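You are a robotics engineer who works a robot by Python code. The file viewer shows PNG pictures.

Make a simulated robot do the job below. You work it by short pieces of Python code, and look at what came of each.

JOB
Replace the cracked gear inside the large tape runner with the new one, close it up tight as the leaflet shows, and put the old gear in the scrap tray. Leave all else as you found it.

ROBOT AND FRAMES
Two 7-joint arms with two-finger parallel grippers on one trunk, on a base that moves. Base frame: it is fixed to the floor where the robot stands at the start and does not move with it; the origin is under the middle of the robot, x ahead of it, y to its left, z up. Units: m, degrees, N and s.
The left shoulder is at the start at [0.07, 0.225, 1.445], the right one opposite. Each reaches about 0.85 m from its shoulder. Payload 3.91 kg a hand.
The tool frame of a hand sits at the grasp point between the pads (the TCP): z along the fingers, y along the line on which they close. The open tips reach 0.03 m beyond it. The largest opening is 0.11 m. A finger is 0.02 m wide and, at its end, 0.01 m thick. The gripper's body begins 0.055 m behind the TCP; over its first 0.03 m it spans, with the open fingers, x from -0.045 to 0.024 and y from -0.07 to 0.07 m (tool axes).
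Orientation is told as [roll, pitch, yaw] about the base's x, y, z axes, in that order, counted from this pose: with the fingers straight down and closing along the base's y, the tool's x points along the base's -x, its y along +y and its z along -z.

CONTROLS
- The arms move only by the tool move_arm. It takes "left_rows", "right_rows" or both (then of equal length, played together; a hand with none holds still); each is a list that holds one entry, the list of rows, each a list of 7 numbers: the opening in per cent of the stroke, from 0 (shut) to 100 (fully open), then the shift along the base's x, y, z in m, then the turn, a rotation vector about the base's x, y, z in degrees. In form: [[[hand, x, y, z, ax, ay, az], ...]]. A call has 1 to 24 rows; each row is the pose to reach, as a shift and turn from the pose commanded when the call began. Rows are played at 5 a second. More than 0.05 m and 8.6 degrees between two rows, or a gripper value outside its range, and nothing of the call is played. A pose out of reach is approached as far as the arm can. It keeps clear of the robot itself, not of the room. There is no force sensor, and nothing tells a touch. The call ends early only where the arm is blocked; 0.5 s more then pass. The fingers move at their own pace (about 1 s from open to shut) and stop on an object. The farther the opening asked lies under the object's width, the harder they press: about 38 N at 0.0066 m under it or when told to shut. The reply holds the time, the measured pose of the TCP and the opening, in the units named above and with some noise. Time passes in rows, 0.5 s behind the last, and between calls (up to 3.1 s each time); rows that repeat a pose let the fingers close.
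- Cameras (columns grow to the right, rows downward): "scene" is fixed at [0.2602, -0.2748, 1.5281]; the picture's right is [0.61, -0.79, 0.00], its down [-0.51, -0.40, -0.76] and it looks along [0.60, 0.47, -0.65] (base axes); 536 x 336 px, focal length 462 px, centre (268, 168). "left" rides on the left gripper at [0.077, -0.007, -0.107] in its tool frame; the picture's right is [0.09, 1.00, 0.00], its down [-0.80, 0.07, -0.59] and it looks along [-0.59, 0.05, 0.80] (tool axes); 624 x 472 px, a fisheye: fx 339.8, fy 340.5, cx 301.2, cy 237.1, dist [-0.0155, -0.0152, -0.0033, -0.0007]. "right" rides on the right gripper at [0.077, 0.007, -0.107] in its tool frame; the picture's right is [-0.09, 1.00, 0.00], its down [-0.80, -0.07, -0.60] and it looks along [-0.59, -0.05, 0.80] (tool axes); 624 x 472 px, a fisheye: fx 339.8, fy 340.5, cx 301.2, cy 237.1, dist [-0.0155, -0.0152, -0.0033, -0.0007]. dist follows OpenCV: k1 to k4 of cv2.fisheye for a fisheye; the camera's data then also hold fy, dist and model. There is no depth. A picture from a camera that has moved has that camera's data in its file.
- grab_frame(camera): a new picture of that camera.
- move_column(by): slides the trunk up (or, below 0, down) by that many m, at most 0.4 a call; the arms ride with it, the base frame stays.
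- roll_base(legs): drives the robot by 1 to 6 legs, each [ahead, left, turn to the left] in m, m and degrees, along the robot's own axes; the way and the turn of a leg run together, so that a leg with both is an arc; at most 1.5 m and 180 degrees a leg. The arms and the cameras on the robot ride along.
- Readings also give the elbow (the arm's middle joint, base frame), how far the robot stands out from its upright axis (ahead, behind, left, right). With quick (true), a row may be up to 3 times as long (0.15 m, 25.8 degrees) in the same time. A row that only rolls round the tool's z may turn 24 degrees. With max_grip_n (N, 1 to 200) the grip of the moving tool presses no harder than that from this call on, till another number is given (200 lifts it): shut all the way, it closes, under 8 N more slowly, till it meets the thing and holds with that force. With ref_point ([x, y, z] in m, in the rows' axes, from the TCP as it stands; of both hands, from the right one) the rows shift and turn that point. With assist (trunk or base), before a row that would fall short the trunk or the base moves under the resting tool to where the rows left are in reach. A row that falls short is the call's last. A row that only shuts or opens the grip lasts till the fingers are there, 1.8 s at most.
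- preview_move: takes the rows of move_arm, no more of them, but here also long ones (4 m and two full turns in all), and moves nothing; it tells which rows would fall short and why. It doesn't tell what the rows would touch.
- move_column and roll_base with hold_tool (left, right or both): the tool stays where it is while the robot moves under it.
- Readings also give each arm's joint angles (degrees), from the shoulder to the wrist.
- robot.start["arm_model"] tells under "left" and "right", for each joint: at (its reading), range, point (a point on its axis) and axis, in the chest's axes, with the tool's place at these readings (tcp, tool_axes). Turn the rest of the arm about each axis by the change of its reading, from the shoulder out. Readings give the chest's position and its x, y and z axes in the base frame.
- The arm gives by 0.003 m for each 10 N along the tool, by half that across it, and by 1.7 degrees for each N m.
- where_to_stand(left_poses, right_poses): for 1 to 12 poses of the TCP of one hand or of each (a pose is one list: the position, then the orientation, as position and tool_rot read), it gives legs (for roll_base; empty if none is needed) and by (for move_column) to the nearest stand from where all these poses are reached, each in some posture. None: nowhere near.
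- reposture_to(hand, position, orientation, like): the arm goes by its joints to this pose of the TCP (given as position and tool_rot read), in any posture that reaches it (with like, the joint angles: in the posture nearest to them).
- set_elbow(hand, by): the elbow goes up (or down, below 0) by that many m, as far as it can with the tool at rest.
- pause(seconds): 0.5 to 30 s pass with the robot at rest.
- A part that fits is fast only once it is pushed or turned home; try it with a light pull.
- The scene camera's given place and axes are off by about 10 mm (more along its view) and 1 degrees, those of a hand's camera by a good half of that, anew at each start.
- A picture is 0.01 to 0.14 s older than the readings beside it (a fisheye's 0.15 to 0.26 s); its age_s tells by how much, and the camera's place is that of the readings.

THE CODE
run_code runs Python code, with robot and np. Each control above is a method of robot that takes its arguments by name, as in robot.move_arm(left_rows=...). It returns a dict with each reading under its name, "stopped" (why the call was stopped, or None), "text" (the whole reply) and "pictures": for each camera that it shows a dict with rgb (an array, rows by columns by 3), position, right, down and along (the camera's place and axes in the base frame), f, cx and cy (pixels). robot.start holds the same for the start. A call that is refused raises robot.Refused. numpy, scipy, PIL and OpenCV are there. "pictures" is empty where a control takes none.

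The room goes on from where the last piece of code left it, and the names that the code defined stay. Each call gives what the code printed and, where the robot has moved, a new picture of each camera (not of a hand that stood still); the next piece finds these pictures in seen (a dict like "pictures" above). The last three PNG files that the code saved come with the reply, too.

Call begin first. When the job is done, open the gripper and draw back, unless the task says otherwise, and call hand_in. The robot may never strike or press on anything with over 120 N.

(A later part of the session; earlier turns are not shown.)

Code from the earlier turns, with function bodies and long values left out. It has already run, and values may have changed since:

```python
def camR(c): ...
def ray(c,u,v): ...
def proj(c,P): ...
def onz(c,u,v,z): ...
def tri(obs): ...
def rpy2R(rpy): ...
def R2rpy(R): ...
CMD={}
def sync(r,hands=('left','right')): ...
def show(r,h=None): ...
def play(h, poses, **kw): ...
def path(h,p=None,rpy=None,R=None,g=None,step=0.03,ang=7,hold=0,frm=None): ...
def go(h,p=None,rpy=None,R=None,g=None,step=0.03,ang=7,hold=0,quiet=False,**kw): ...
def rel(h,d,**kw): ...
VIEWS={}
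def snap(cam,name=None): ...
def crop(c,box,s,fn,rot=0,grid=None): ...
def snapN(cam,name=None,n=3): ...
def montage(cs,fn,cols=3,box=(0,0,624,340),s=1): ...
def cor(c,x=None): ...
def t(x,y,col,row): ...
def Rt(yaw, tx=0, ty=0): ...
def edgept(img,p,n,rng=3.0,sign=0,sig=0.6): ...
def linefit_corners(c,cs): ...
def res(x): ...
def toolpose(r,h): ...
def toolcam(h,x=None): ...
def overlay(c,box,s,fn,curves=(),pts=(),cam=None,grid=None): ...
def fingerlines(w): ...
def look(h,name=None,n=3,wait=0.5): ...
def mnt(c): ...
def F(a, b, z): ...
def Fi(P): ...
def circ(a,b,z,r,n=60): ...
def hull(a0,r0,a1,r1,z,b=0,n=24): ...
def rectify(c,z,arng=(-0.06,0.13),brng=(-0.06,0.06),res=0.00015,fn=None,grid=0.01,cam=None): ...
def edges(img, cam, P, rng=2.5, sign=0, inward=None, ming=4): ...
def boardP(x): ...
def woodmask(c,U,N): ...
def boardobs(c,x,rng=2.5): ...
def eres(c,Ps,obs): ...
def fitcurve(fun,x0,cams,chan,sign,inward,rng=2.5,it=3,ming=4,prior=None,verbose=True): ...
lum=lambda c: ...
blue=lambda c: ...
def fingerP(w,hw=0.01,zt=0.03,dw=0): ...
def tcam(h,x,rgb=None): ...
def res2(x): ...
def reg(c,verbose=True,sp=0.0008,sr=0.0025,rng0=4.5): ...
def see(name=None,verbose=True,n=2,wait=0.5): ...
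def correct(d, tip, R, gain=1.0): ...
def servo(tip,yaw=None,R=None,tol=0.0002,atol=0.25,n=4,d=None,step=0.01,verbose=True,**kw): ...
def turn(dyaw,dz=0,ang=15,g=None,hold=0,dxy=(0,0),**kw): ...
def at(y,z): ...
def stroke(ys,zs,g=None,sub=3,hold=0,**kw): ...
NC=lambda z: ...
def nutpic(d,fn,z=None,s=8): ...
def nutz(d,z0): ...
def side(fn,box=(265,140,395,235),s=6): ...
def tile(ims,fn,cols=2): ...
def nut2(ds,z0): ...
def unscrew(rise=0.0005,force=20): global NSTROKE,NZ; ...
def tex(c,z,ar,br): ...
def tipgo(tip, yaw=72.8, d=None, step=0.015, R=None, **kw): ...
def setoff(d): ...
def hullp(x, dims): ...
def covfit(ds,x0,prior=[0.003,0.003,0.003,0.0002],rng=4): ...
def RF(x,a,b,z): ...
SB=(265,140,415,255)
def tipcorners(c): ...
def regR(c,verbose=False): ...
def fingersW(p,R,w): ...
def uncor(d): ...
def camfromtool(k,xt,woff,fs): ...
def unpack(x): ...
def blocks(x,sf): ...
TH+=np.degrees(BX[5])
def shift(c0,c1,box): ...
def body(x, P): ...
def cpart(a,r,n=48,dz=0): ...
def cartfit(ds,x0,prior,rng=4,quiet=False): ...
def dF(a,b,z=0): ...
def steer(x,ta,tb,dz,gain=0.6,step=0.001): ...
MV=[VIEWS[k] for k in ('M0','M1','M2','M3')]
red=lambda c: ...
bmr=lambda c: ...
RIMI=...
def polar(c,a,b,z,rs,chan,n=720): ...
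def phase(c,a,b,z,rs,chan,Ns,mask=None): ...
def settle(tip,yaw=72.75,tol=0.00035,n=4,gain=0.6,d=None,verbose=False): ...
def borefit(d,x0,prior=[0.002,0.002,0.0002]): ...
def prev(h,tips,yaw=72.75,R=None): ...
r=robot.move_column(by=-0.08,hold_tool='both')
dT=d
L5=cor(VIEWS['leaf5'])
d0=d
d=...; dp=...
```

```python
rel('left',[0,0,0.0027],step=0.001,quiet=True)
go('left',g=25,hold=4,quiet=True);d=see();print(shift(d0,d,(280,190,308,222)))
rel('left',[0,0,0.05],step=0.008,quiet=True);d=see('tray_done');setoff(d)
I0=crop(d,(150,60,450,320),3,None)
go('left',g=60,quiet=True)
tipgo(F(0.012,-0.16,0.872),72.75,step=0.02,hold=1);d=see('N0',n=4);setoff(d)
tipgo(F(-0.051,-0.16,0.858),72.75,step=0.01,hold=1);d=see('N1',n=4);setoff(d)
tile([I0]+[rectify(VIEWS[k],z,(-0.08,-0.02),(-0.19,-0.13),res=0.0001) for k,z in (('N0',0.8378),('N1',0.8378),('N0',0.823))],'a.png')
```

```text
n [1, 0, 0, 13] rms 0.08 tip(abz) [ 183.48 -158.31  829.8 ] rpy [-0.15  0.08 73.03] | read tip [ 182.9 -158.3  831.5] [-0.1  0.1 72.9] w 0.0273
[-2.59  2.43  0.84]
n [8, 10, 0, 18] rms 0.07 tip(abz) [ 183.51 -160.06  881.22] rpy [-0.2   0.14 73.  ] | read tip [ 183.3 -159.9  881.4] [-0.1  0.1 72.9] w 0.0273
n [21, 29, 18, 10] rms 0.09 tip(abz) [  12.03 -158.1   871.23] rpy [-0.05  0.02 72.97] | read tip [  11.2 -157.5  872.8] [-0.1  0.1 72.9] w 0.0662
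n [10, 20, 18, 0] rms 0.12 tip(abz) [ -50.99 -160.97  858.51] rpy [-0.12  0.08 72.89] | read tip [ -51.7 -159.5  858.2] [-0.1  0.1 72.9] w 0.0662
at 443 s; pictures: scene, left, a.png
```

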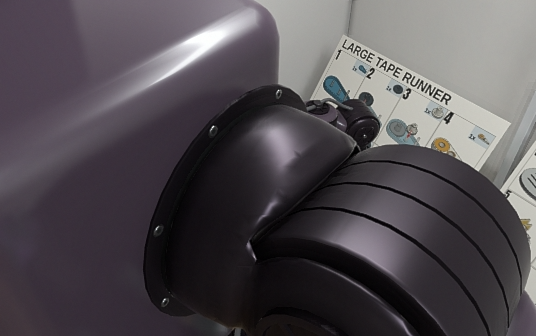

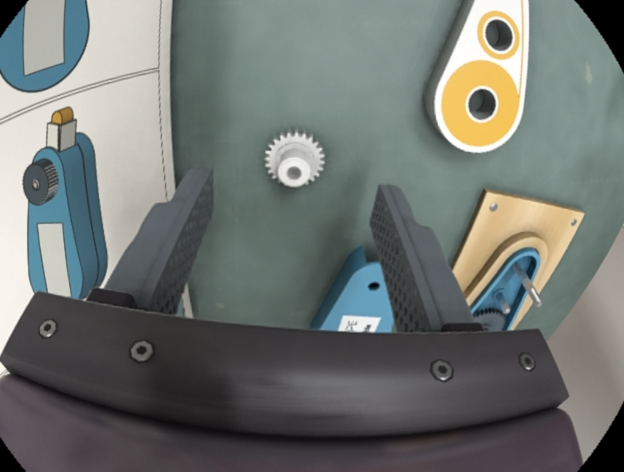

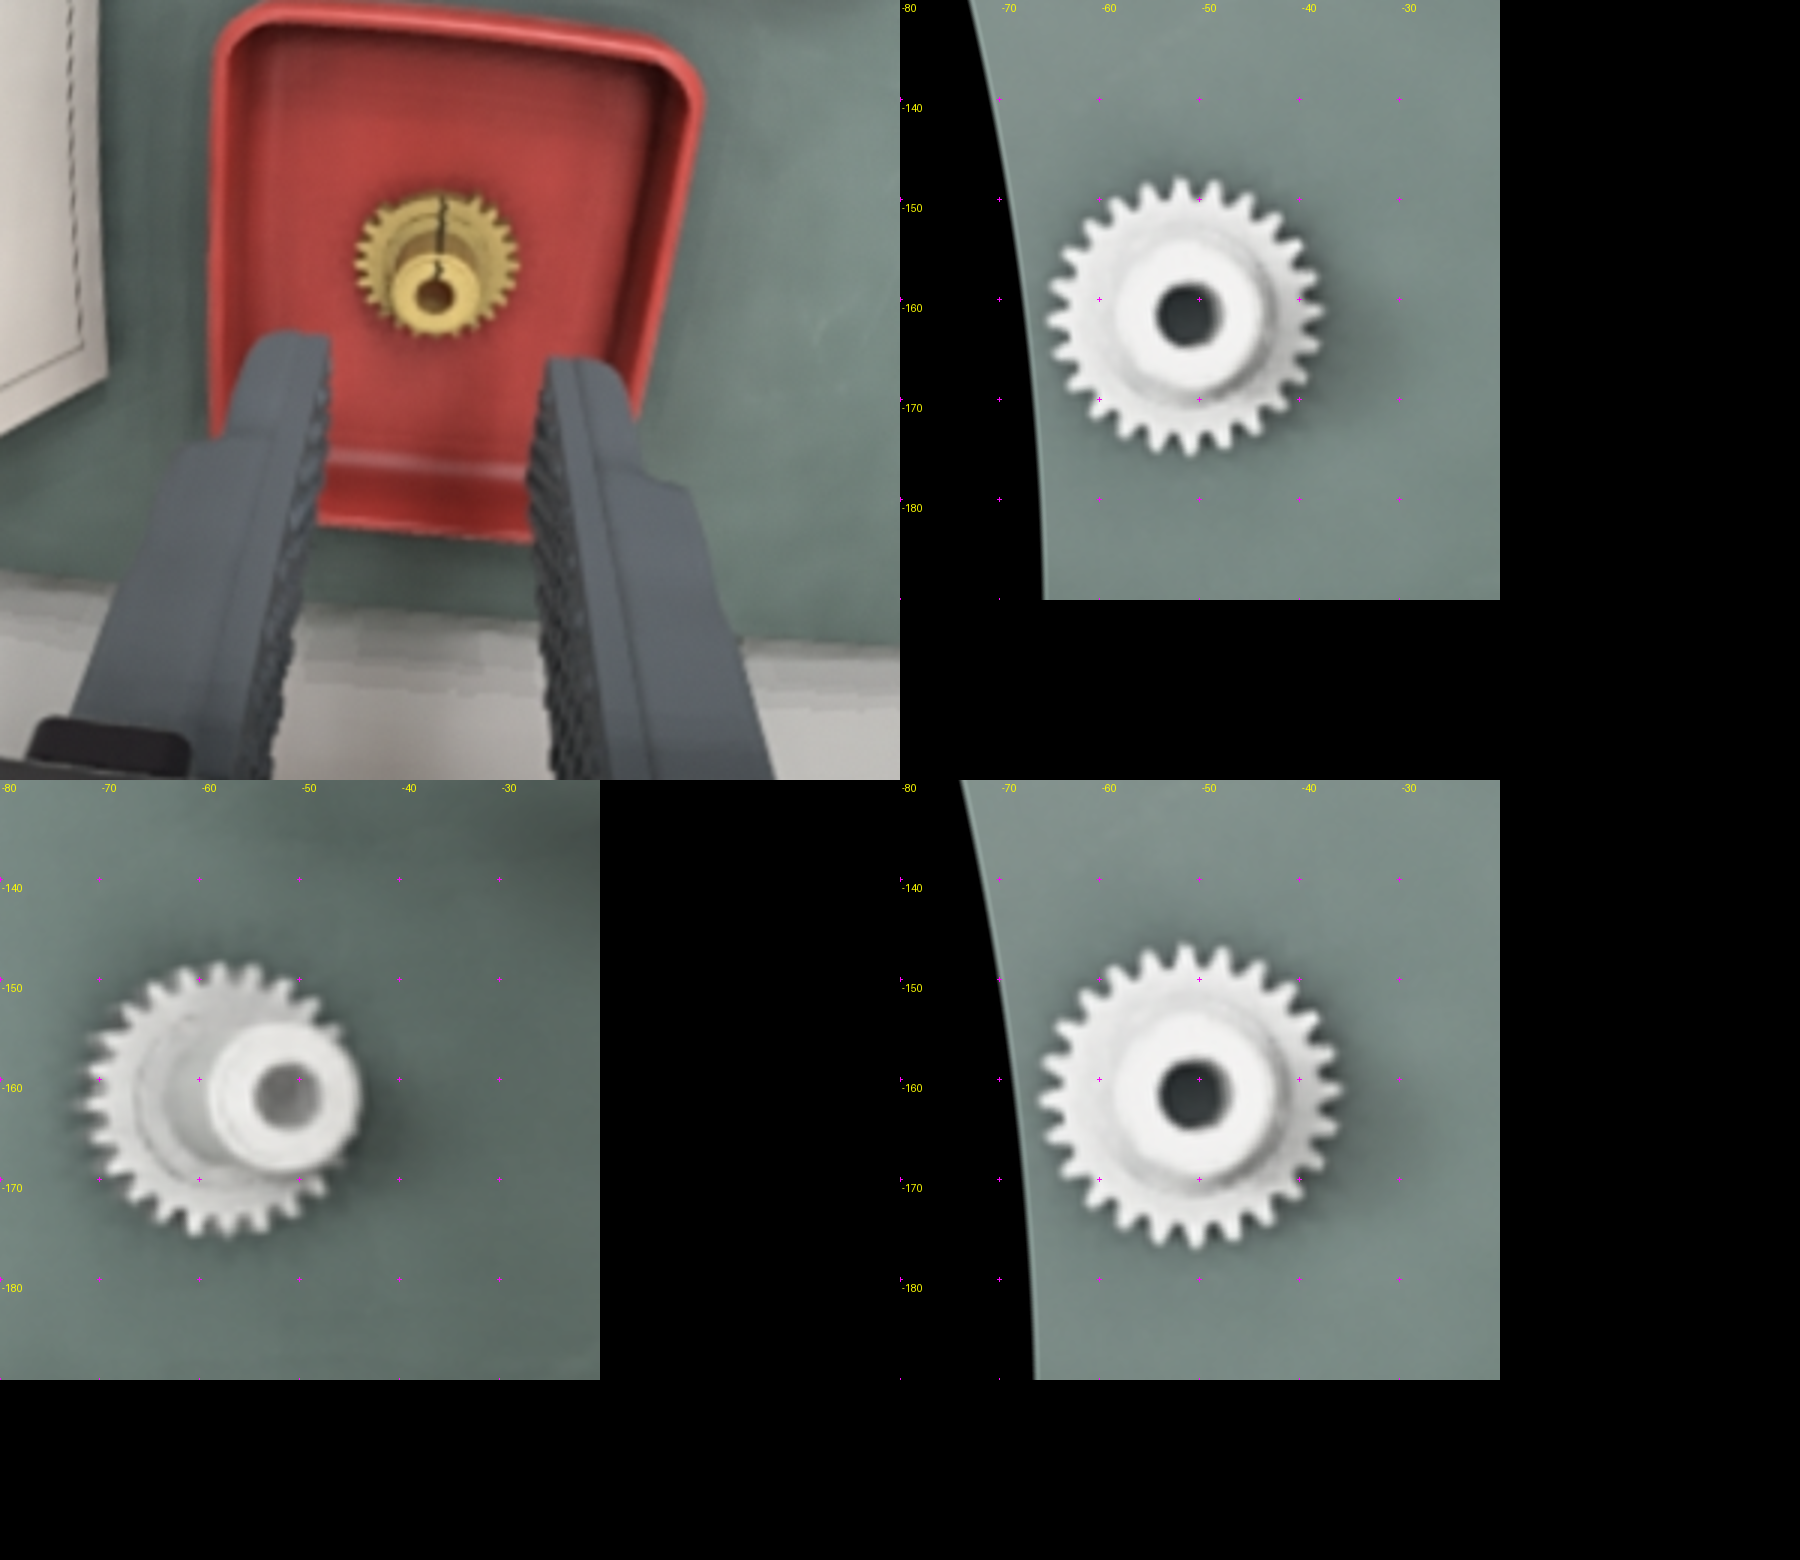

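```python
NV=[VIEWS['N0'],VIEWS['N1']]
nb=fitcurve(lambda x:[circ(*x,n=30)],[-0.0511,-0.1617,0.8378,0.0033],NV,red,-1,lambda x:F(*x[:3]),rng=2)
print([phase(c,nb[0],nb[1],nb[2]-0.0146,[0.0135,0.014,0.0145],red,range(18,32)) for c in NV])
go('left',g=27,hold=3,quiet=True)
tg=F(nb[0]-0.0002,nb[1],nb[2]-0.009)
tipgo(F(nb[0],nb[1],0.843),72.75,step=0.005,hold=1);d=see();setoff(d)
tipgo(tg,72.75,step=0.003,hold=1);d=see();setoff(d)
xb=borefit(d,nb[:3]);print('gear-tip',(xb-Fi(d['tip']))*1000)
crop(d,(220,100,380,260),5,'a.png')
```

```text
fit [ -51.1022 -161.5374  837.4586    3.2532] n 62 med 0.11498350692979131
[(24, np.float64(67.2), 2.04), (24, np.float64(39.2), 1.99)]
n [20, 16, 18, 0] rms 0.11 tip(abz) [ -49.92 -161.57  842.52] rpy [ 0.19 -0.26 73.04] | read tip [ -50.4 -162.2  844.7] [ 0.2 -0.2 73. ] w 0.0304
n [15, 15, 18, 0] rms 0.13 tip(abz) [ -52.9 -162.1  828.8] rpy [-0.02 -0.16 72.94] | read tip [ -51.7 -161.1  829.5] [ 0.2 -0.2 72.9] w 0.0304
bore [ -50.62 -161.58  837.45]
gear-tip [2.276  0.5189 8.6569]
at 450 s; pictures: scene, left, a.png
```

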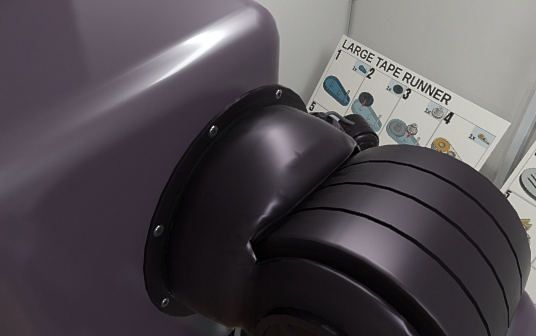

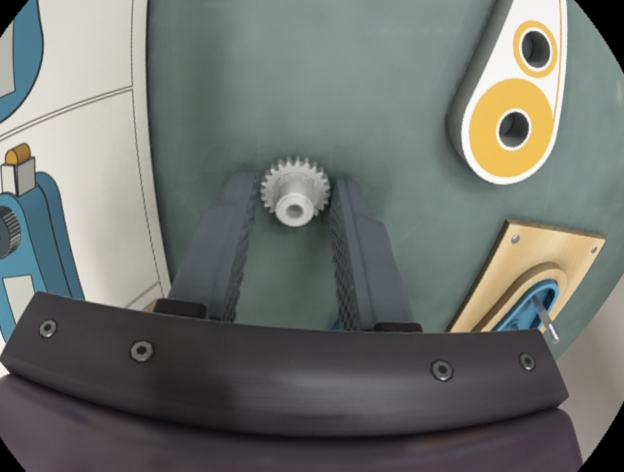

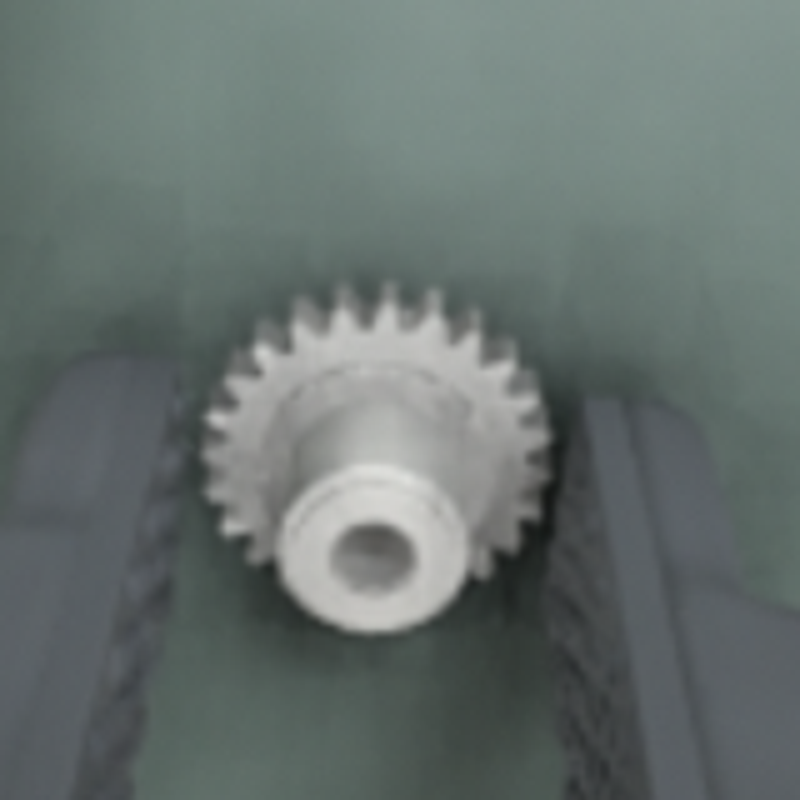

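```python
for i in range(3):
    e=xb-Fi(d['tip'])-[0.0003,0,0.0092]
    if np.abs(e).max()<0.0004: break
    rel('left',dF(*(0.7*e)),quiet=True,hold=1);d=see();xb=borefit(d,xb);print('gear-tip',(xb-Fi(d['tip']))*1000)
dpre=d
go('left',g=0,hold=5,max_grip_n=12,quiet=True);d=see('ng_grip',n=4);xb=borefit(d,xb);print('gear-tip',(xb-Fi(d['tip']))*1000)
dg=d
rel('left',[0,0,0.01],step=0.003,quiet=True);rel('left',[0,0,0.045],step=0.008,quiet=True);d=see('ng_up',n=4);setoff(d)
print(shift(dg,d,(280,190,308,222)))
tile([crop(c,(245,140,345,240),7,None) for c in (dg,d)],'a.png')
```

```text
n [16, 14, 18, 0] rms 0.07 tip(abz) [ -51.32 -161.34  828.36] rpy [ 0.07 -0.22 72.99] | read tip [ -52.3 -159.   830.9] [ 0.2 -0.2 73. ] w 0.0304
bore [ -50.74 -161.33  837.44]
gear-tip [0.5757 0.0087 9.0847]
n [15, 15, 18, 0] rms 0.18 tip(abz) [ -51.1  -161.21  828.  ] rpy [ 0.09 -0.06 73.02] | read tip [ -52.2 -159.1  830.7] [ 0.2 -0.1 72.9] w 0.0139
bore [ -50.66 -161.07  837.44]
gear-tip [0.4449 0.1416 9.445 ]
n [29, 26, 18, 0] rms 0.11 tip(abz) [ -51.73 -161.28  883.56] rpy [-0.   -0.04 73.04] | read tip [ -51.6 -159.8  884.7] [ 0.3 -0.2 72.9] w 0.0139
[-0.29 -0.07  0.93]
at 458 s; pictures: scene, left, a.png
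```

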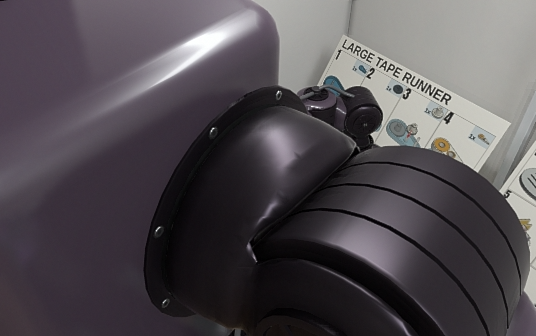

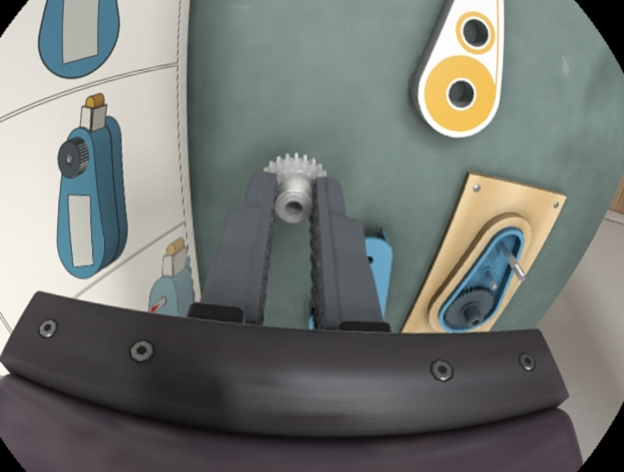

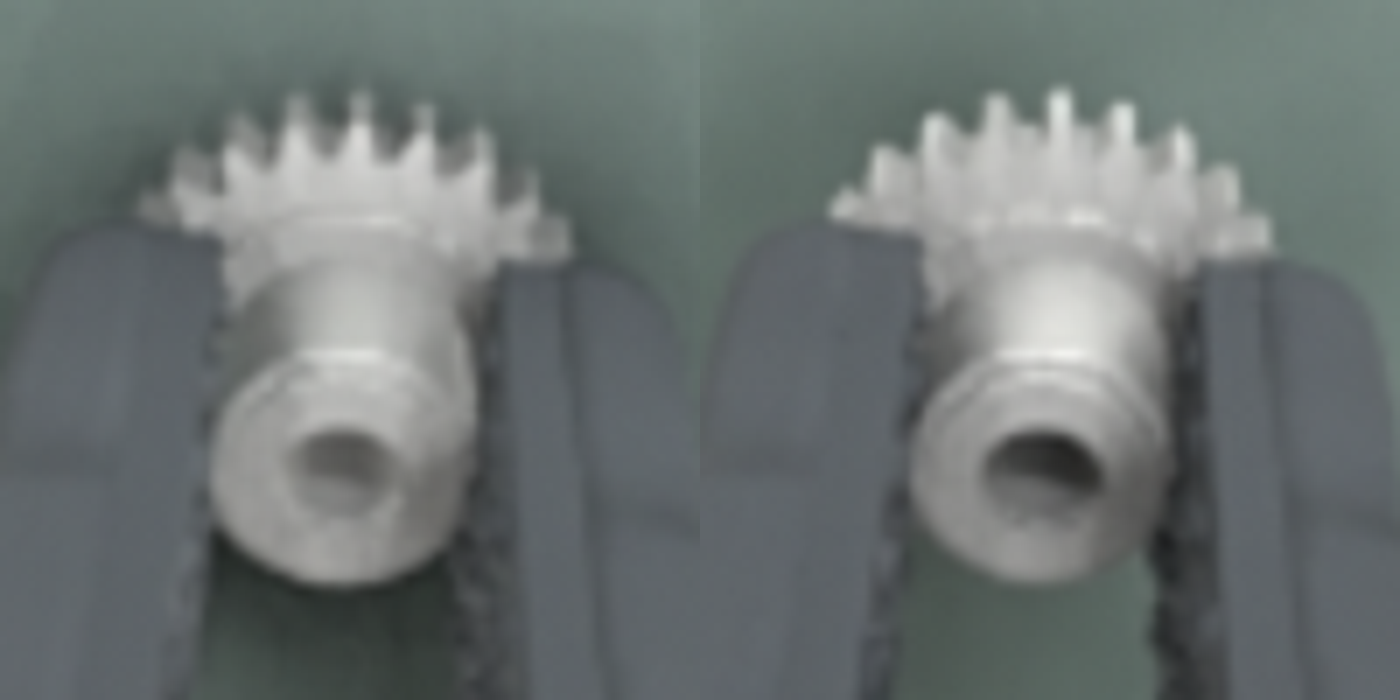

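```python
tipgo(F(0.04,-0.06,0.89),72.75,step=0.015)
r=robot.move_column(by=0.08,hold_tool='both');print(r['text'])
d=see();sync(d['r']);setoff(d)
tipgo(F(0.098,0,0.872),72.75,step=0.012,hold=1);d=see('P0',n=4);setoff(d)
tipgo(F(0.062,0,0.868),72.75,step=0.012,hold=1);d=see('P1',n=4);setoff(d)
tile([rectify(VIEWS[k],z,(-0.01,0.095),(-0.03,0.03),res=0.00012) for z in (0.8333,0.847) for k in ('P0','P1')],'a.png')
```

```text
time: 462.5
left_position: [0.7851, 0.0968, 0.9198]
left_tool_rot: [0.3, -0.2, 73.0]
left_grip_width: 0.0139
left_joint angles: [11.5, 0.0, -10.1, 75.5, -31.4, -86.3, 114.1]
left_elbow: [0.4482, 0.1931, 1.1511]
right_position: [0.5856, -0.0144, 0.9092]
right_tool_rot: [0.0, -48.2, 34.9]
right_grip_width: 0.1099
right_joint angles: [-3.8, 32.1, -76.5, 101.0, 32.3, -27.1, 18.8]
right_elbow: [0.3573, -0.396, 1.1778]
trunk travel left (down, up): [-0.94, 0.0]
robot x, y, heading: [0.2935, -0.0289, 0.3]
stands out: [0.548, 0.265, 0.28, 0.438]
chest position: [0.3013, -0.0298, 1.4421]
chest axes: [[1.0, 0.0014, -0.0024], [-0.0014, 1.0, 0.0002], [0.0024, -0.0002, 1.0]]
n [19, 30, 11, 10] rms 0.16 tip(abz) [ 39.93 -59.67 889.46] rpy [ 0.02 -0.05 73.08] | read tip [ 40.7 -58.6 890. ] [ 0.3 -0.1 73. ] w 0.0139
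n [18, 20, 0, 7] rms 0.08 tip(abz) [ 97.36   0.11 871.72] rpy [-0.47  0.28 72.6 ] | read tip [ 97.4   1.  872.7] [-0.4  0.3 72.6] w 0.0139
n [24, 27, 0, 6] rms 0.09 tip(abz) [ 62.04   0.34 868.57] rpy [-0.5   0.32 72.62] | read tip [ 63.2   1.6 869.2] [-0.4  0.3 72.6] w 0.0139
at 468 s; pictures: scene, left, a.png
```

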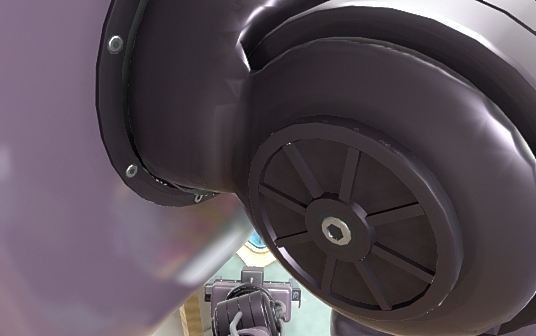

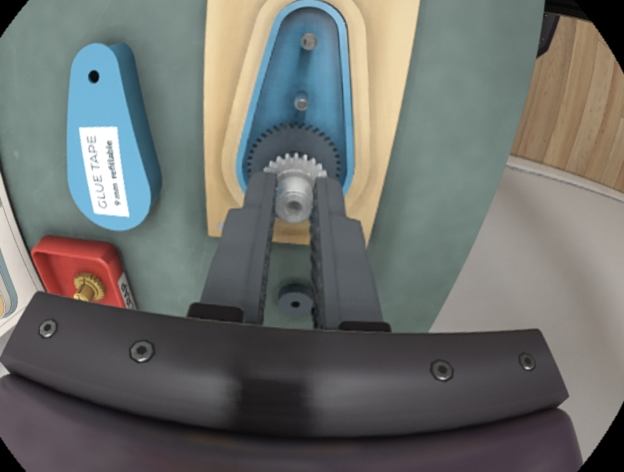

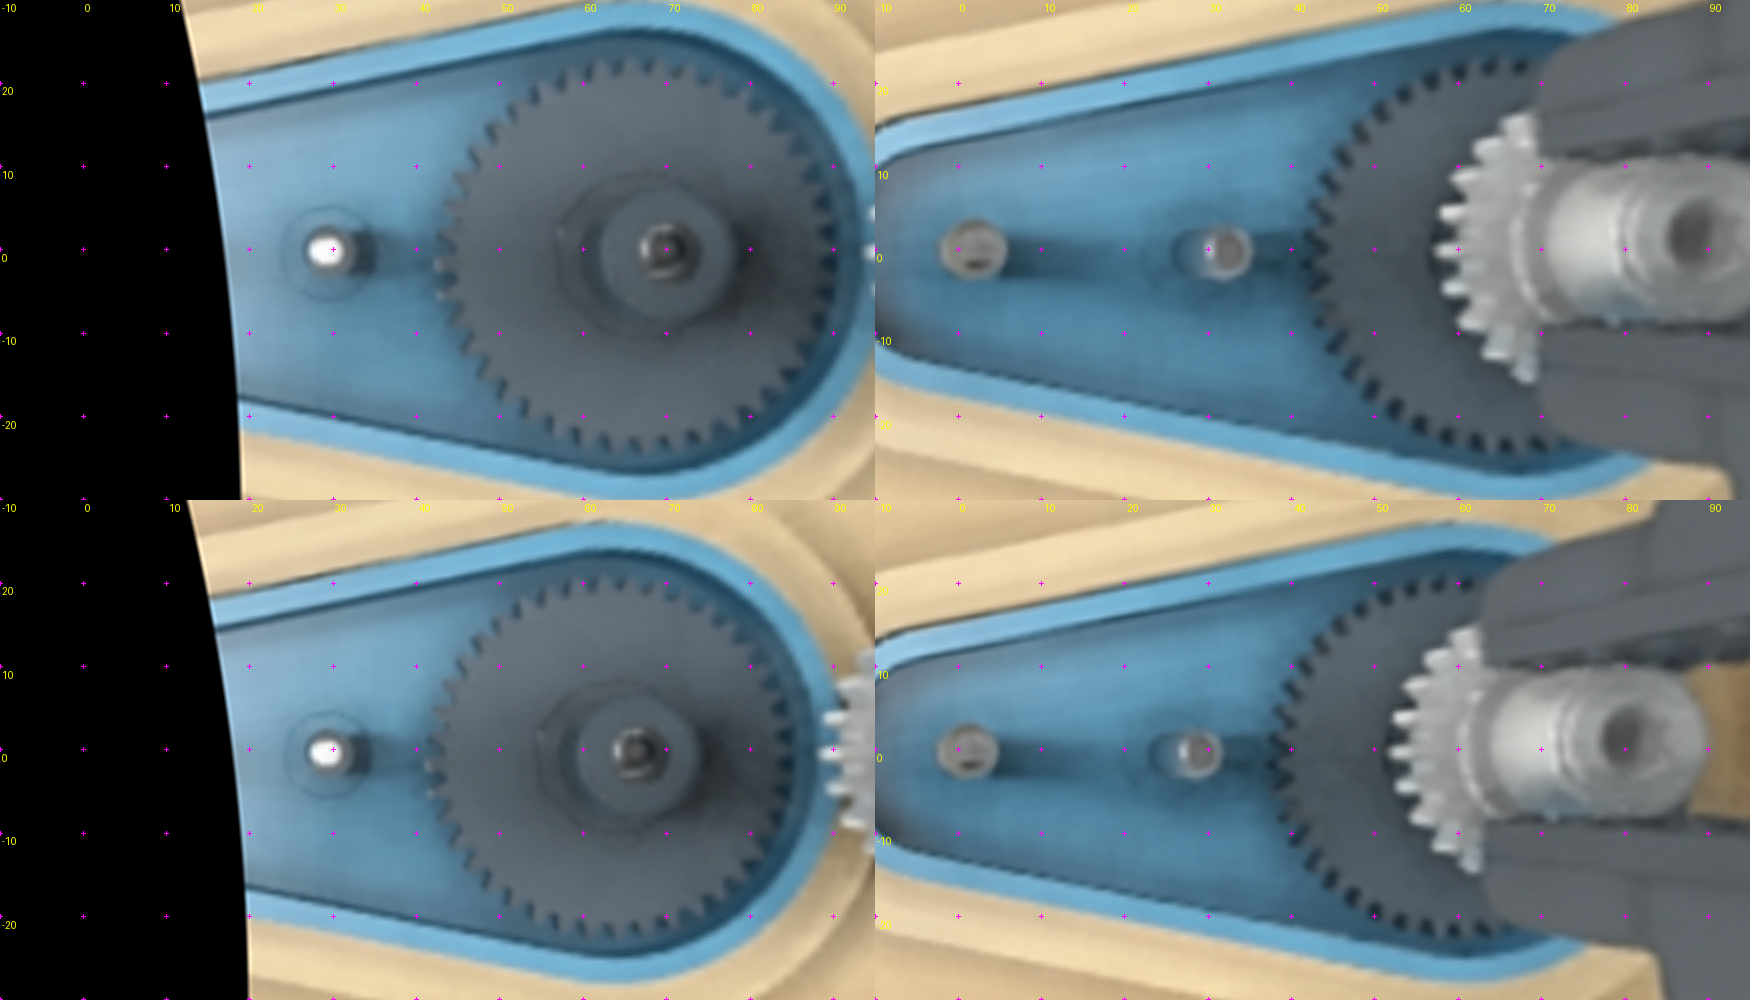

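```python
PV=[VIEWS['P0'],VIEWS['P1']]
def basefit(ds,x0=(0,0,0),quiet=False):
    x=fitcurve(lambda x:[hullp([x[0],x[1],x[2],RIMI[4]],[-0.002,RIMI[1],0.066,RIMI[3]])],x0,ds,blue,-1,lambda x:F(0.03,0,RIMI[4]),rng=3,prior=[0.002,0.002,0.002],verbose=False,ming=6)
    if not quiet: print('base stud',np.round(x[:2]*1000,2),'turn',round(np.degrees(x[2]*10),2),'post',np.round((x[:2]+0.029*np.array([1,x[2]*10]))*1000,2),'big',np.round((x[:2]+0.066*np.array([1,x[2]*10]))*1000,2))
    return x
print('old:');basefit(MV)
xB=basefit(PV);basefit(PV[:1]);basefit(PV[1:])
post=fitcurve(lambda x:[circ(*x,n=24)],[0.0292,-0.0003,0.846,0.0028],PV,red,+1,lambda x:F(*x[:3]),rng=2)
bigc=fitcurve(lambda x:[circ(*x,n=24)],[0.0662,0,0.8479,0.0033],PV[:1],blue,-1,lambda x:F(*x[:3]),rng=2,prior=[0.002,0.002,0.0001,0.0003])
for c in PV: print(phase(c,bigc[0],bigc[1],0.8333,[0.022,0.0225,0.023],red if c is PV[1] else blue,[40],mask=lambda p:(p>110)&(p<250)),phase(c,bigc[0],bigc[1],0.8333,[0.022,0.0225,0.023],red,[40],mask=lambda p:(p<80)|(p>280)))
for c in PV+[VIEWS['ng_up']]:
    tp=Fi(c['tip']);g=borefit(c,tp+[0.0004,0,0.0093]);yw=R2rpy(c['vR'])[2]
    g0=Fi(F(*g)+c['vR'][:,2]*0.0146)
    ph=phase(c,g0[0],g0[1],g0[2],[0.014,0.0145,0.015,0.0155],red,[24],mask=lambda p:(p>128)&(p<232))
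    print('in hand',(c['vR'].T@(F(*g)-c['tip']))*1000,'phase',ph,'at yaw',yw,'->',ph[2]-(yw-TH))
c=VIEWS['og_m5'];g=borefit(c,Fi(c['tip'])+[0.0004,0,0.0093]);print('old in hand',(c['vR'].T@(F(*g)-c['tip']))*1000)
```

```text
old:
base stud [0.42 0.41] turn -0.37 post [29.42  0.23] big [66.42 -0.01]
base stud [ 0.28 -0.41] turn 0.21 post [29.28 -0.31] big [66.28 -0.18]
base stud [ 0.36 -0.4 ] turn 0.16 post [29.36 -0.31] big [66.36 -0.21]
base stud [ 0.25 -0.4 ] turn 0.2 post [29.25 -0.3 ] big [66.25 -0.17]
fit [  2948.4537    162.1552 -11007.2021    227.8292] n 34 med 0.13750915185715135
fit [ 66.57    -0.6388 847.9003   3.4829] n 17 med 0.1078662366724536
(40, np.float64(1.9), 2.12) (40, np.float64(5.9), 2.49)
(40, np.float64(5.1), 2.43) (40, np.float64(0.7), 1.12)
bore [ 97.93   0.23 881.02]
in hand [-0.5216  0.0412 -9.3012] phase (24, np.float64(1.9), 3.24) at yaw 72.59538658819885 -> 3.3960687514319314
bore [ 62.57   0.44 877.86]
in hand [-0.4775  0.0219 -9.3015] phase (24, np.float64(0.4), 3.82) at yaw 72.6159826937117 -> 3.95547264591908
bore [ -51.2  -161.22  892.86]
in hand [-0.5345  0.0552 -9.2944] phase (24, np.float64(2.8), 2.28) at yaw 73.04317846670287 -> 1.9882768729279108
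bore [ 29.69   0.69 871.44]
old in hand [-0.2355 -0.0113 -9.297 ]
at 468 s; pictures: none, as the robot has not moved
```

```python
GH=np.array([-0.0005,0.00004,-0.0093])
def gearpos(d,depth=0.0198): return Fi(d['tip']+d['vR']@(GH+[0,0,depth]))
POST=np.array([0.0293,-0.00031])
Rg=rpy2R([0.05,0,74.0])
p,R1=correct(d,F(0.0288,-0.00035,0.868),Rg);go('left',p,R=R1,step=0.008,quiet=True,hold=1);d=see()
p,R1=correct(d,F(0.0288,-0.00035,0.861),Rg,gain=0.8);go('left',p,R=R1,step=0.003,quiet=True,hold=1);d=see()
for i in range(5):
    g=gearpos(d);print('gear bottom',g*1000)
    e=np.r_[POST-g[:2],0.8602-d['tip'][2]]
    if np.abs(e[:2]).max()<0.00025: break
    rel('left',dF(*(0.55*e)),quiet=True,hold=1);d=see()
dR=regR(snapN('right',None,4))
I=overlay(dR,SB,7,None,curves=[(F(POST[0],POST[1],np.linspace(0.83,0.87,5)),'red')]).rotate(180);I.save('a.png')
```

```text
n [29, 24, 9, 6] rms 0.12 tip(abz) [ 29.27  -0.9  866.74] rpy [ 0.07 -0.01 73.64] | read tip [ 30.3  -0.2 866.6] [ 0.2  0.  73.6] w 0.0139
n [30, 23, 11, 6] rms 0.10 tip(abz) [ 28.09   0.22 862.5 ] rpy [ 0.11  0.06 74.17] | read tip [ 28.1   1.6 864. ] [ 0.4  0.  74.2] w 0.0139
gear bottom [ 28.5751   0.294  851.9954]
n [30, 23, 10, 6] rms 0.12 tip(abz) [ 28.75  -0.09 860.84] rpy [ 0.26  0.04 74.17] | read tip [ 28.8  -0.1 861.4] [ 0.4  0.  74.2] w 0.0139
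gear bottom [ 29.2417   0.0064 850.34  ]
n [30, 23, 11, 6] rms 0.11 tip(abz) [ 28.11  -0.44 861.13] rpy [ 0.25  0.06 74.18] | read tip [ 28.4   0.9 861. ] [ 0.4  0.  74.2] w 0.0139
gear bottom [ 28.5953  -0.339  850.6273]
n [30, 24, 10, 6] rms 0.13 tip(abz) [ 29.    -0.41 860.51] rpy [ 0.1   0.13 74.15] | read tip [ 28.3   0.9 861.5] [ 0.4  0.  74.2] w 0.0139
gear bottom [ 29.4751  -0.3442 850.0137]
at 474 s; pictures: scene, left, a.png
```

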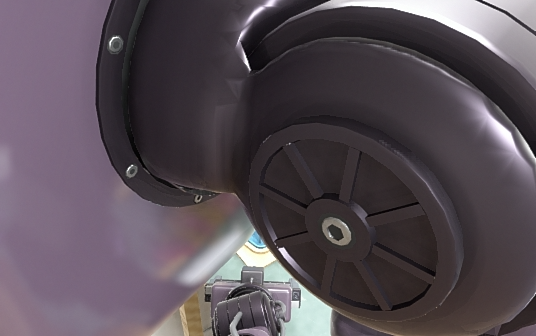

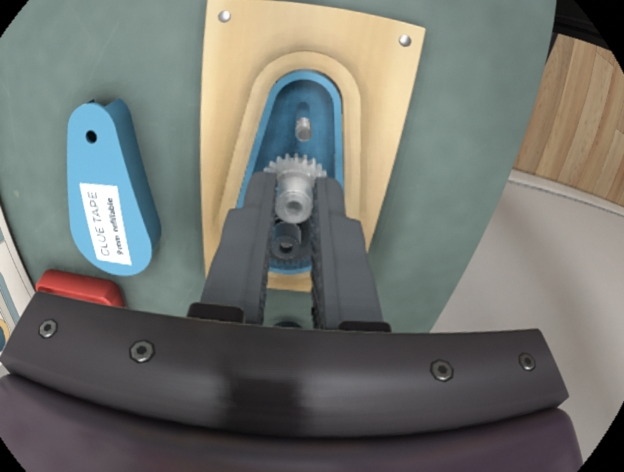

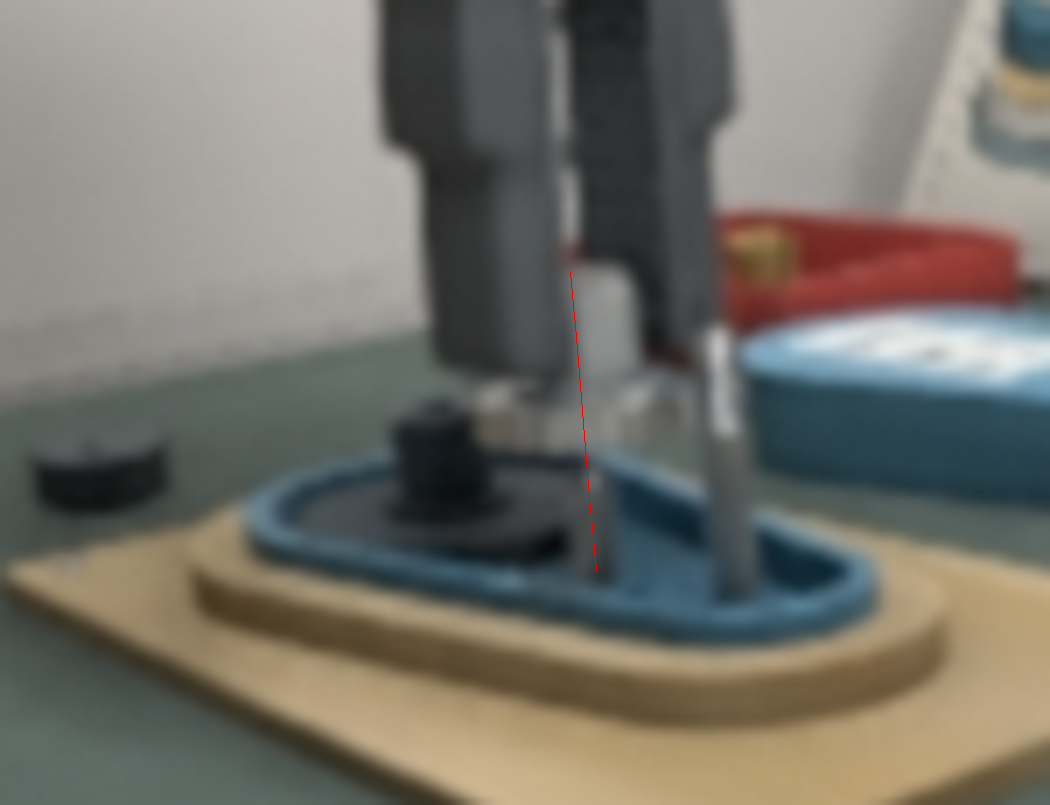

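```python
def cmdtip(): p0,R0_=CMD['left'];return p0+0.03*R0_[:,2]
dref=d;lag0=np.mean([cmdtip()[2]-d['tip'][2]]);print(lag0)
def gstep(dz,gain=0.4):
    global d
    g=gearpos(d);e=POST-g[:2]
    rel('left',dF(gain*e[0],gain*e[1],-dz),quiet=True,step=0.00075);d=see(verbose=False)
    lag=d['tip'][2]-cmdtip()[2]+lag0
    tp=Fi(d['tip']);x=fitcurve(lambda x:[circ(x[0],x[1],x[2],0.00338,n=30)],tp+[0.0005,0,0.0093],[d],red,-1,lambda x:F(*x[:3]),rng=3,prior=[0.002,0.002,0.00001],verbose=False)
    ih=(d['vR'].T@(F(*x)-d['tip']))*1000
    print('bottom',np.round(gearpos(d)*1000,2),'tipz %.2f lag %.2f'%(d['tip'][2]*1000,lag*1000),'in hand',np.round(ih[:2],2),np.round(R2rpy(d['vR']),2))
    return lag,ih
for i in range(8):
    lag,ih=gstep(0.0015)
    if lag>0.0016 or abs(ih[0]+0.5)>0.4: print('stop');break
tile([side(None,SB,5),crop(d,(220,100,380,260),4,None)],'a.png')
```

```text
0.001025159382150198
bottom [ 29.51  -0.85 848.67] tipz 859.17 lag 0.16 in hand [-0.47  0.03] [ 0.15  0.1  74.17]
bottom [ 29.43  -0.33 847.99] tipz 858.49 lag 0.97 in hand [-0.46  0.03] [ 0.2   0.06 74.16]
bottom [ 29.46  -0.06 845.92] tipz 856.42 lag 0.40 in hand [-0.44  0.02] [ 0.1   0.07 74.14]
bottom [ 29.01  -1.24 844.41] tipz 854.91 lag 0.39 in hand [-0.49  0.01] [ 0.2   0.06 74.15]
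bottom [ 29.13  -0.67 842.3 ] tipz 852.80 lag -0.21 in hand [-0.47  0.01] [ 0.08 -0.02 74.15]
bottom [ 29.54  -0.31 841.16] tipz 851.66 lag 0.15 in hand [-0.47  0.04] [ 0.13  0.08 74.15]
bottom [ 29.39  -0.25 839.35] tipz 849.85 lag -0.16 in hand [-0.47  0.03] [ 0.15  0.05 74.15]
bottom [ 29.34   0.25 838.66] tipz 849.16 lag 0.64 in hand [-0.45  0.02] [ 0.18  0.08 74.15]
at 485 s; pictures: scene, left, a.png
```

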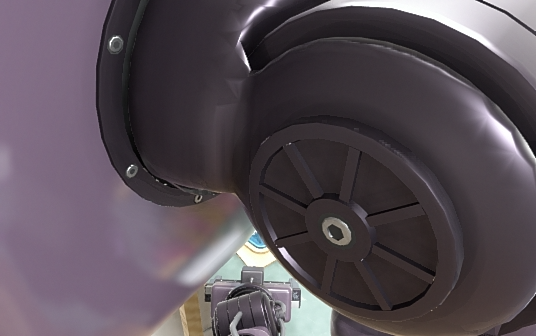

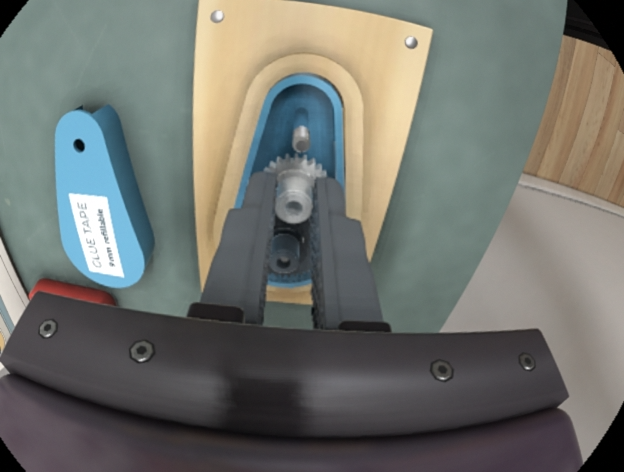

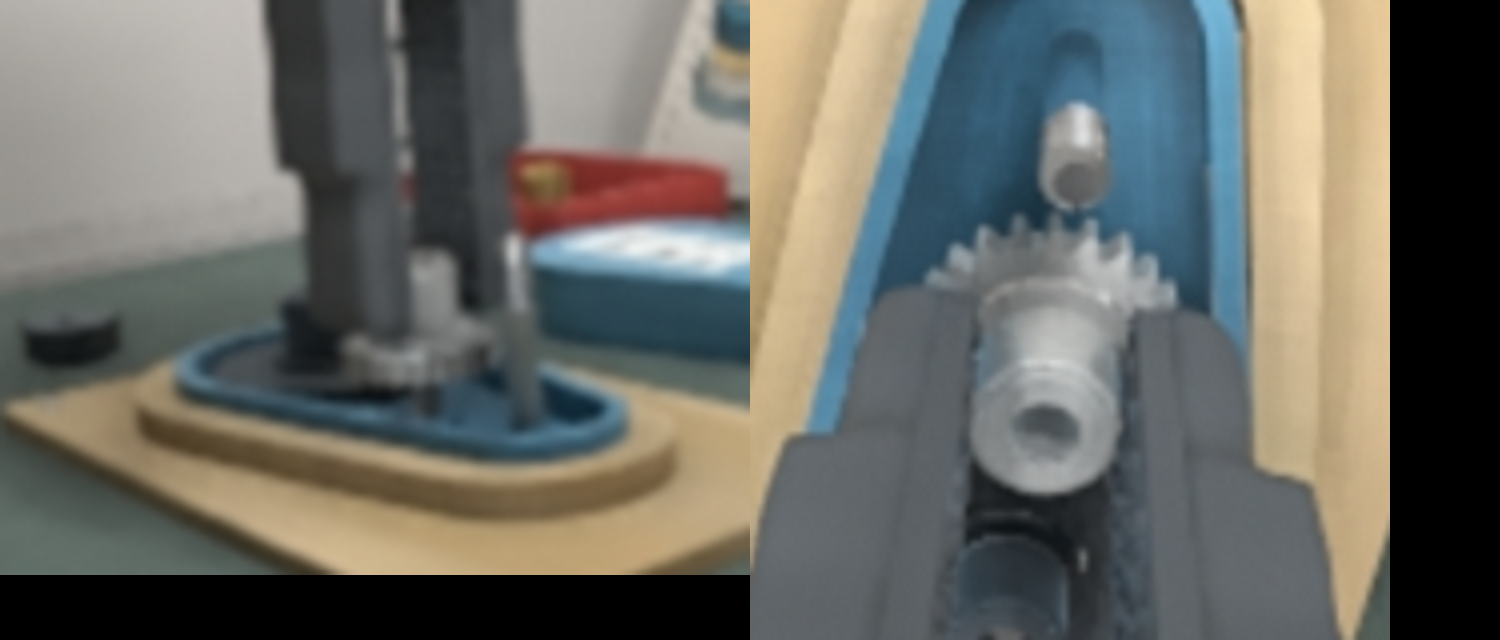

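```python
for i in range(9):
    lag,ih=gstep(0.0015 if i<3 else 0.0012)
    if lag>0.0018 or abs(ih[0]+0.5)>0.4: print('stop');break
tile([side(None,SB,5),crop(d,(220,100,380,260),4,None)],'a.png')
```

```text
bottom [ 29.57  -0.81 836.64] tipz 847.14 lag 0.12 in hand [-0.5   0.02] [ 0.25  0.07 74.15]
bottom [ 29.36   0.02 835.4 ] tipz 845.90 lag 0.39 in hand [-0.46  0.02] [ 0.16  0.05 74.16]
bottom [ 29.49  -0.14 833.7 ] tipz 844.20 lag 0.18 in hand [-0.47  0.01] [ 0.23  0.09 74.16]
bottom [ 28.93  -0.46 833.03] tipz 843.53 lag 0.72 in hand [-0.47  0.02] [ 0.16  0.06 74.17]
bottom [ 29.06  -0.76 831.68] tipz 842.18 lag 0.57 in hand [-0.38  0.05] [ 0.18  0.02 74.16]
bottom [ 28.86  -0.02 829.5 ] tipz 840.00 lag -0.42 in hand [-0.44  0.01] [ 0.14  0.1  74.15]
bottom [ 29.11  -0.79 828.82] tipz 839.32 lag 0.10 in hand [-0.44  0.04] [ 0.2   0.05 74.15]
bottom [ 29.62  -0.62 827.71] tipz 838.21 lag 0.20 in hand [-0.46  0.04] [ 0.14  0.07 74.16]
bottom [ 29.52   0.19 827.68] tipz 838.18 lag 1.36 in hand [-0.47  0.04] [ 0.06  0.06 74.14]
at 496 s; pictures: scene, left, a.png
```

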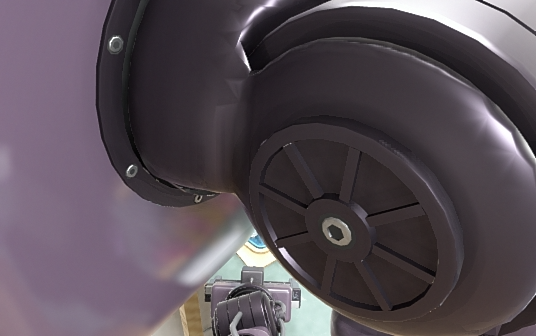

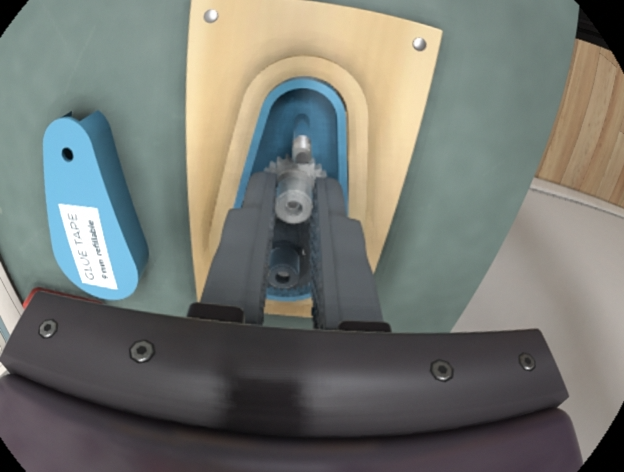

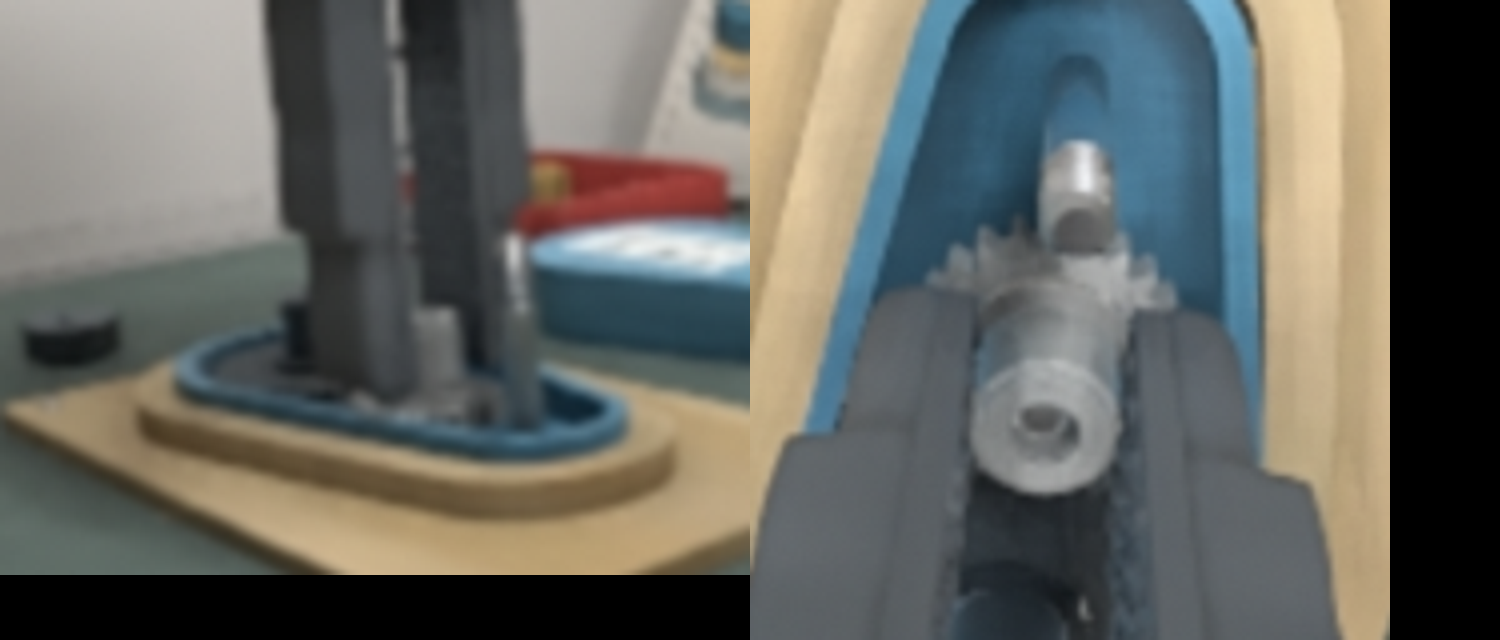

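```python
rel('left',[0,0,0.001],quiet=True)
go('left',g=25,hold=4,quiet=True)
rel('left',[0,0,0.012],step=0.003,quiet=True);rel('left',[0,0,0.028],step=0.008,quiet=True);d=see();setoff(d)
go('left',g=100,quiet=True)
tipgo(F(0.095,0,0.875),72.75,hold=1);d=see('Q3',n=4);setoff(d)
tipgo(F(0.035,-0.015,0.880),162.75,hold=1);see('Q1',n=4)
tipgo(F(0.035,0.0,0.880),72.75)
tipgo(F(0.035,0.015,0.880),-17.25,hold=1);see('Q2',n=4)
tipgo(F(0.05,0,0.880),72.75,hold=1);d=see('Q0',n=4);setoff(d)
QV=[VIEWS[k] for k in ('Q0','Q1','Q2','Q3')]
bore2=fitcurve(lambda x:[circ(*x,n=30)],[0.0294,0.0,0.8479,0.0033],QV,red,-1,lambda x:F(*x[:3]),rng=2,prior=[0.003,0.003,0.003,0.0003])
xB=basefit(QV)
print([phase(c,bore2[0],bore2[1],0.8333,[0.0135,0.014,0.0145],red,range(18,32)) for c in QV],[phase(c,0.0663,0,0.8333,[0.022,0.0225,0.023],red,[40]) for c in QV])
tile([rectify(VIEWS[k],0.8333,(0.005,0.095),(-0.03,0.03),res=0.0001) for k in ('Q3','Q0','Q1')]+[side(None,SB,5)],'a.png')
```

```text
n [22, 21, 10, 12] rms 0.13 tip(abz) [ 29.73  -0.29 877.72] rpy [ 0.13  0.04 74.15] | read tip [ 31.2   1.2 878.3] [ 0.4  0.  74.1] w 0.0282
n [19, 21, 0, 18] rms 0.11 tip(abz) [ 92.76  -0.53 875.45] rpy [-0.04  0.14 72.51] | read tip [ 93.2  -0.1 876.2] [ 0.   0.  72.5] w 0.1097
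n [30, 30, 10, 12] rms 0.14 tip(abz) [ 36.96 -15.63 880.15] rpy [ -0.33   0.   162.56] | read tip [ 38.  -14.4 880.6] [ -0.2   0.1 162.5] w 0.1097
n [30, 30, 10, 11] rms 0.13 tip(abz) [ 36.8   16.56 880.45] rpy [ -0.43   0.17 -17.39] | read tip [ 37.   17.2 880.7] [ -0.3   0.3 -17.3] w 0.1097
n [26, 29, 0, 18] rms 0.13 tip(abz) [ 51.51   0.38 880.51] rpy [-0.29  0.13 72.53] | read tip [ 52.4   1.8 881.3] [-0.2  0.1 72.5] w 0.1097
fit [ 29.2929   0.9501 847.9086   3.3435] n 128 med 0.1351294607756796
base stud [0.13 0.53] turn -0.15 post [29.13  0.45] big [66.13  0.35]
[(24, np.float64(46.7), 3.92), (24, np.float64(25.4), 3.76), (24, np.float64(22.4), 3.93), (24, np.float64(60.4), 3.92)] [(40, np.float64(10.8), 2.21), (40, np.float64(8.4), 1.82), (40, np.float64(9.2), 2.24), (40, np.float64(12.9), 2.11)]
at 518 s; pictures: scene, left, a.png
```

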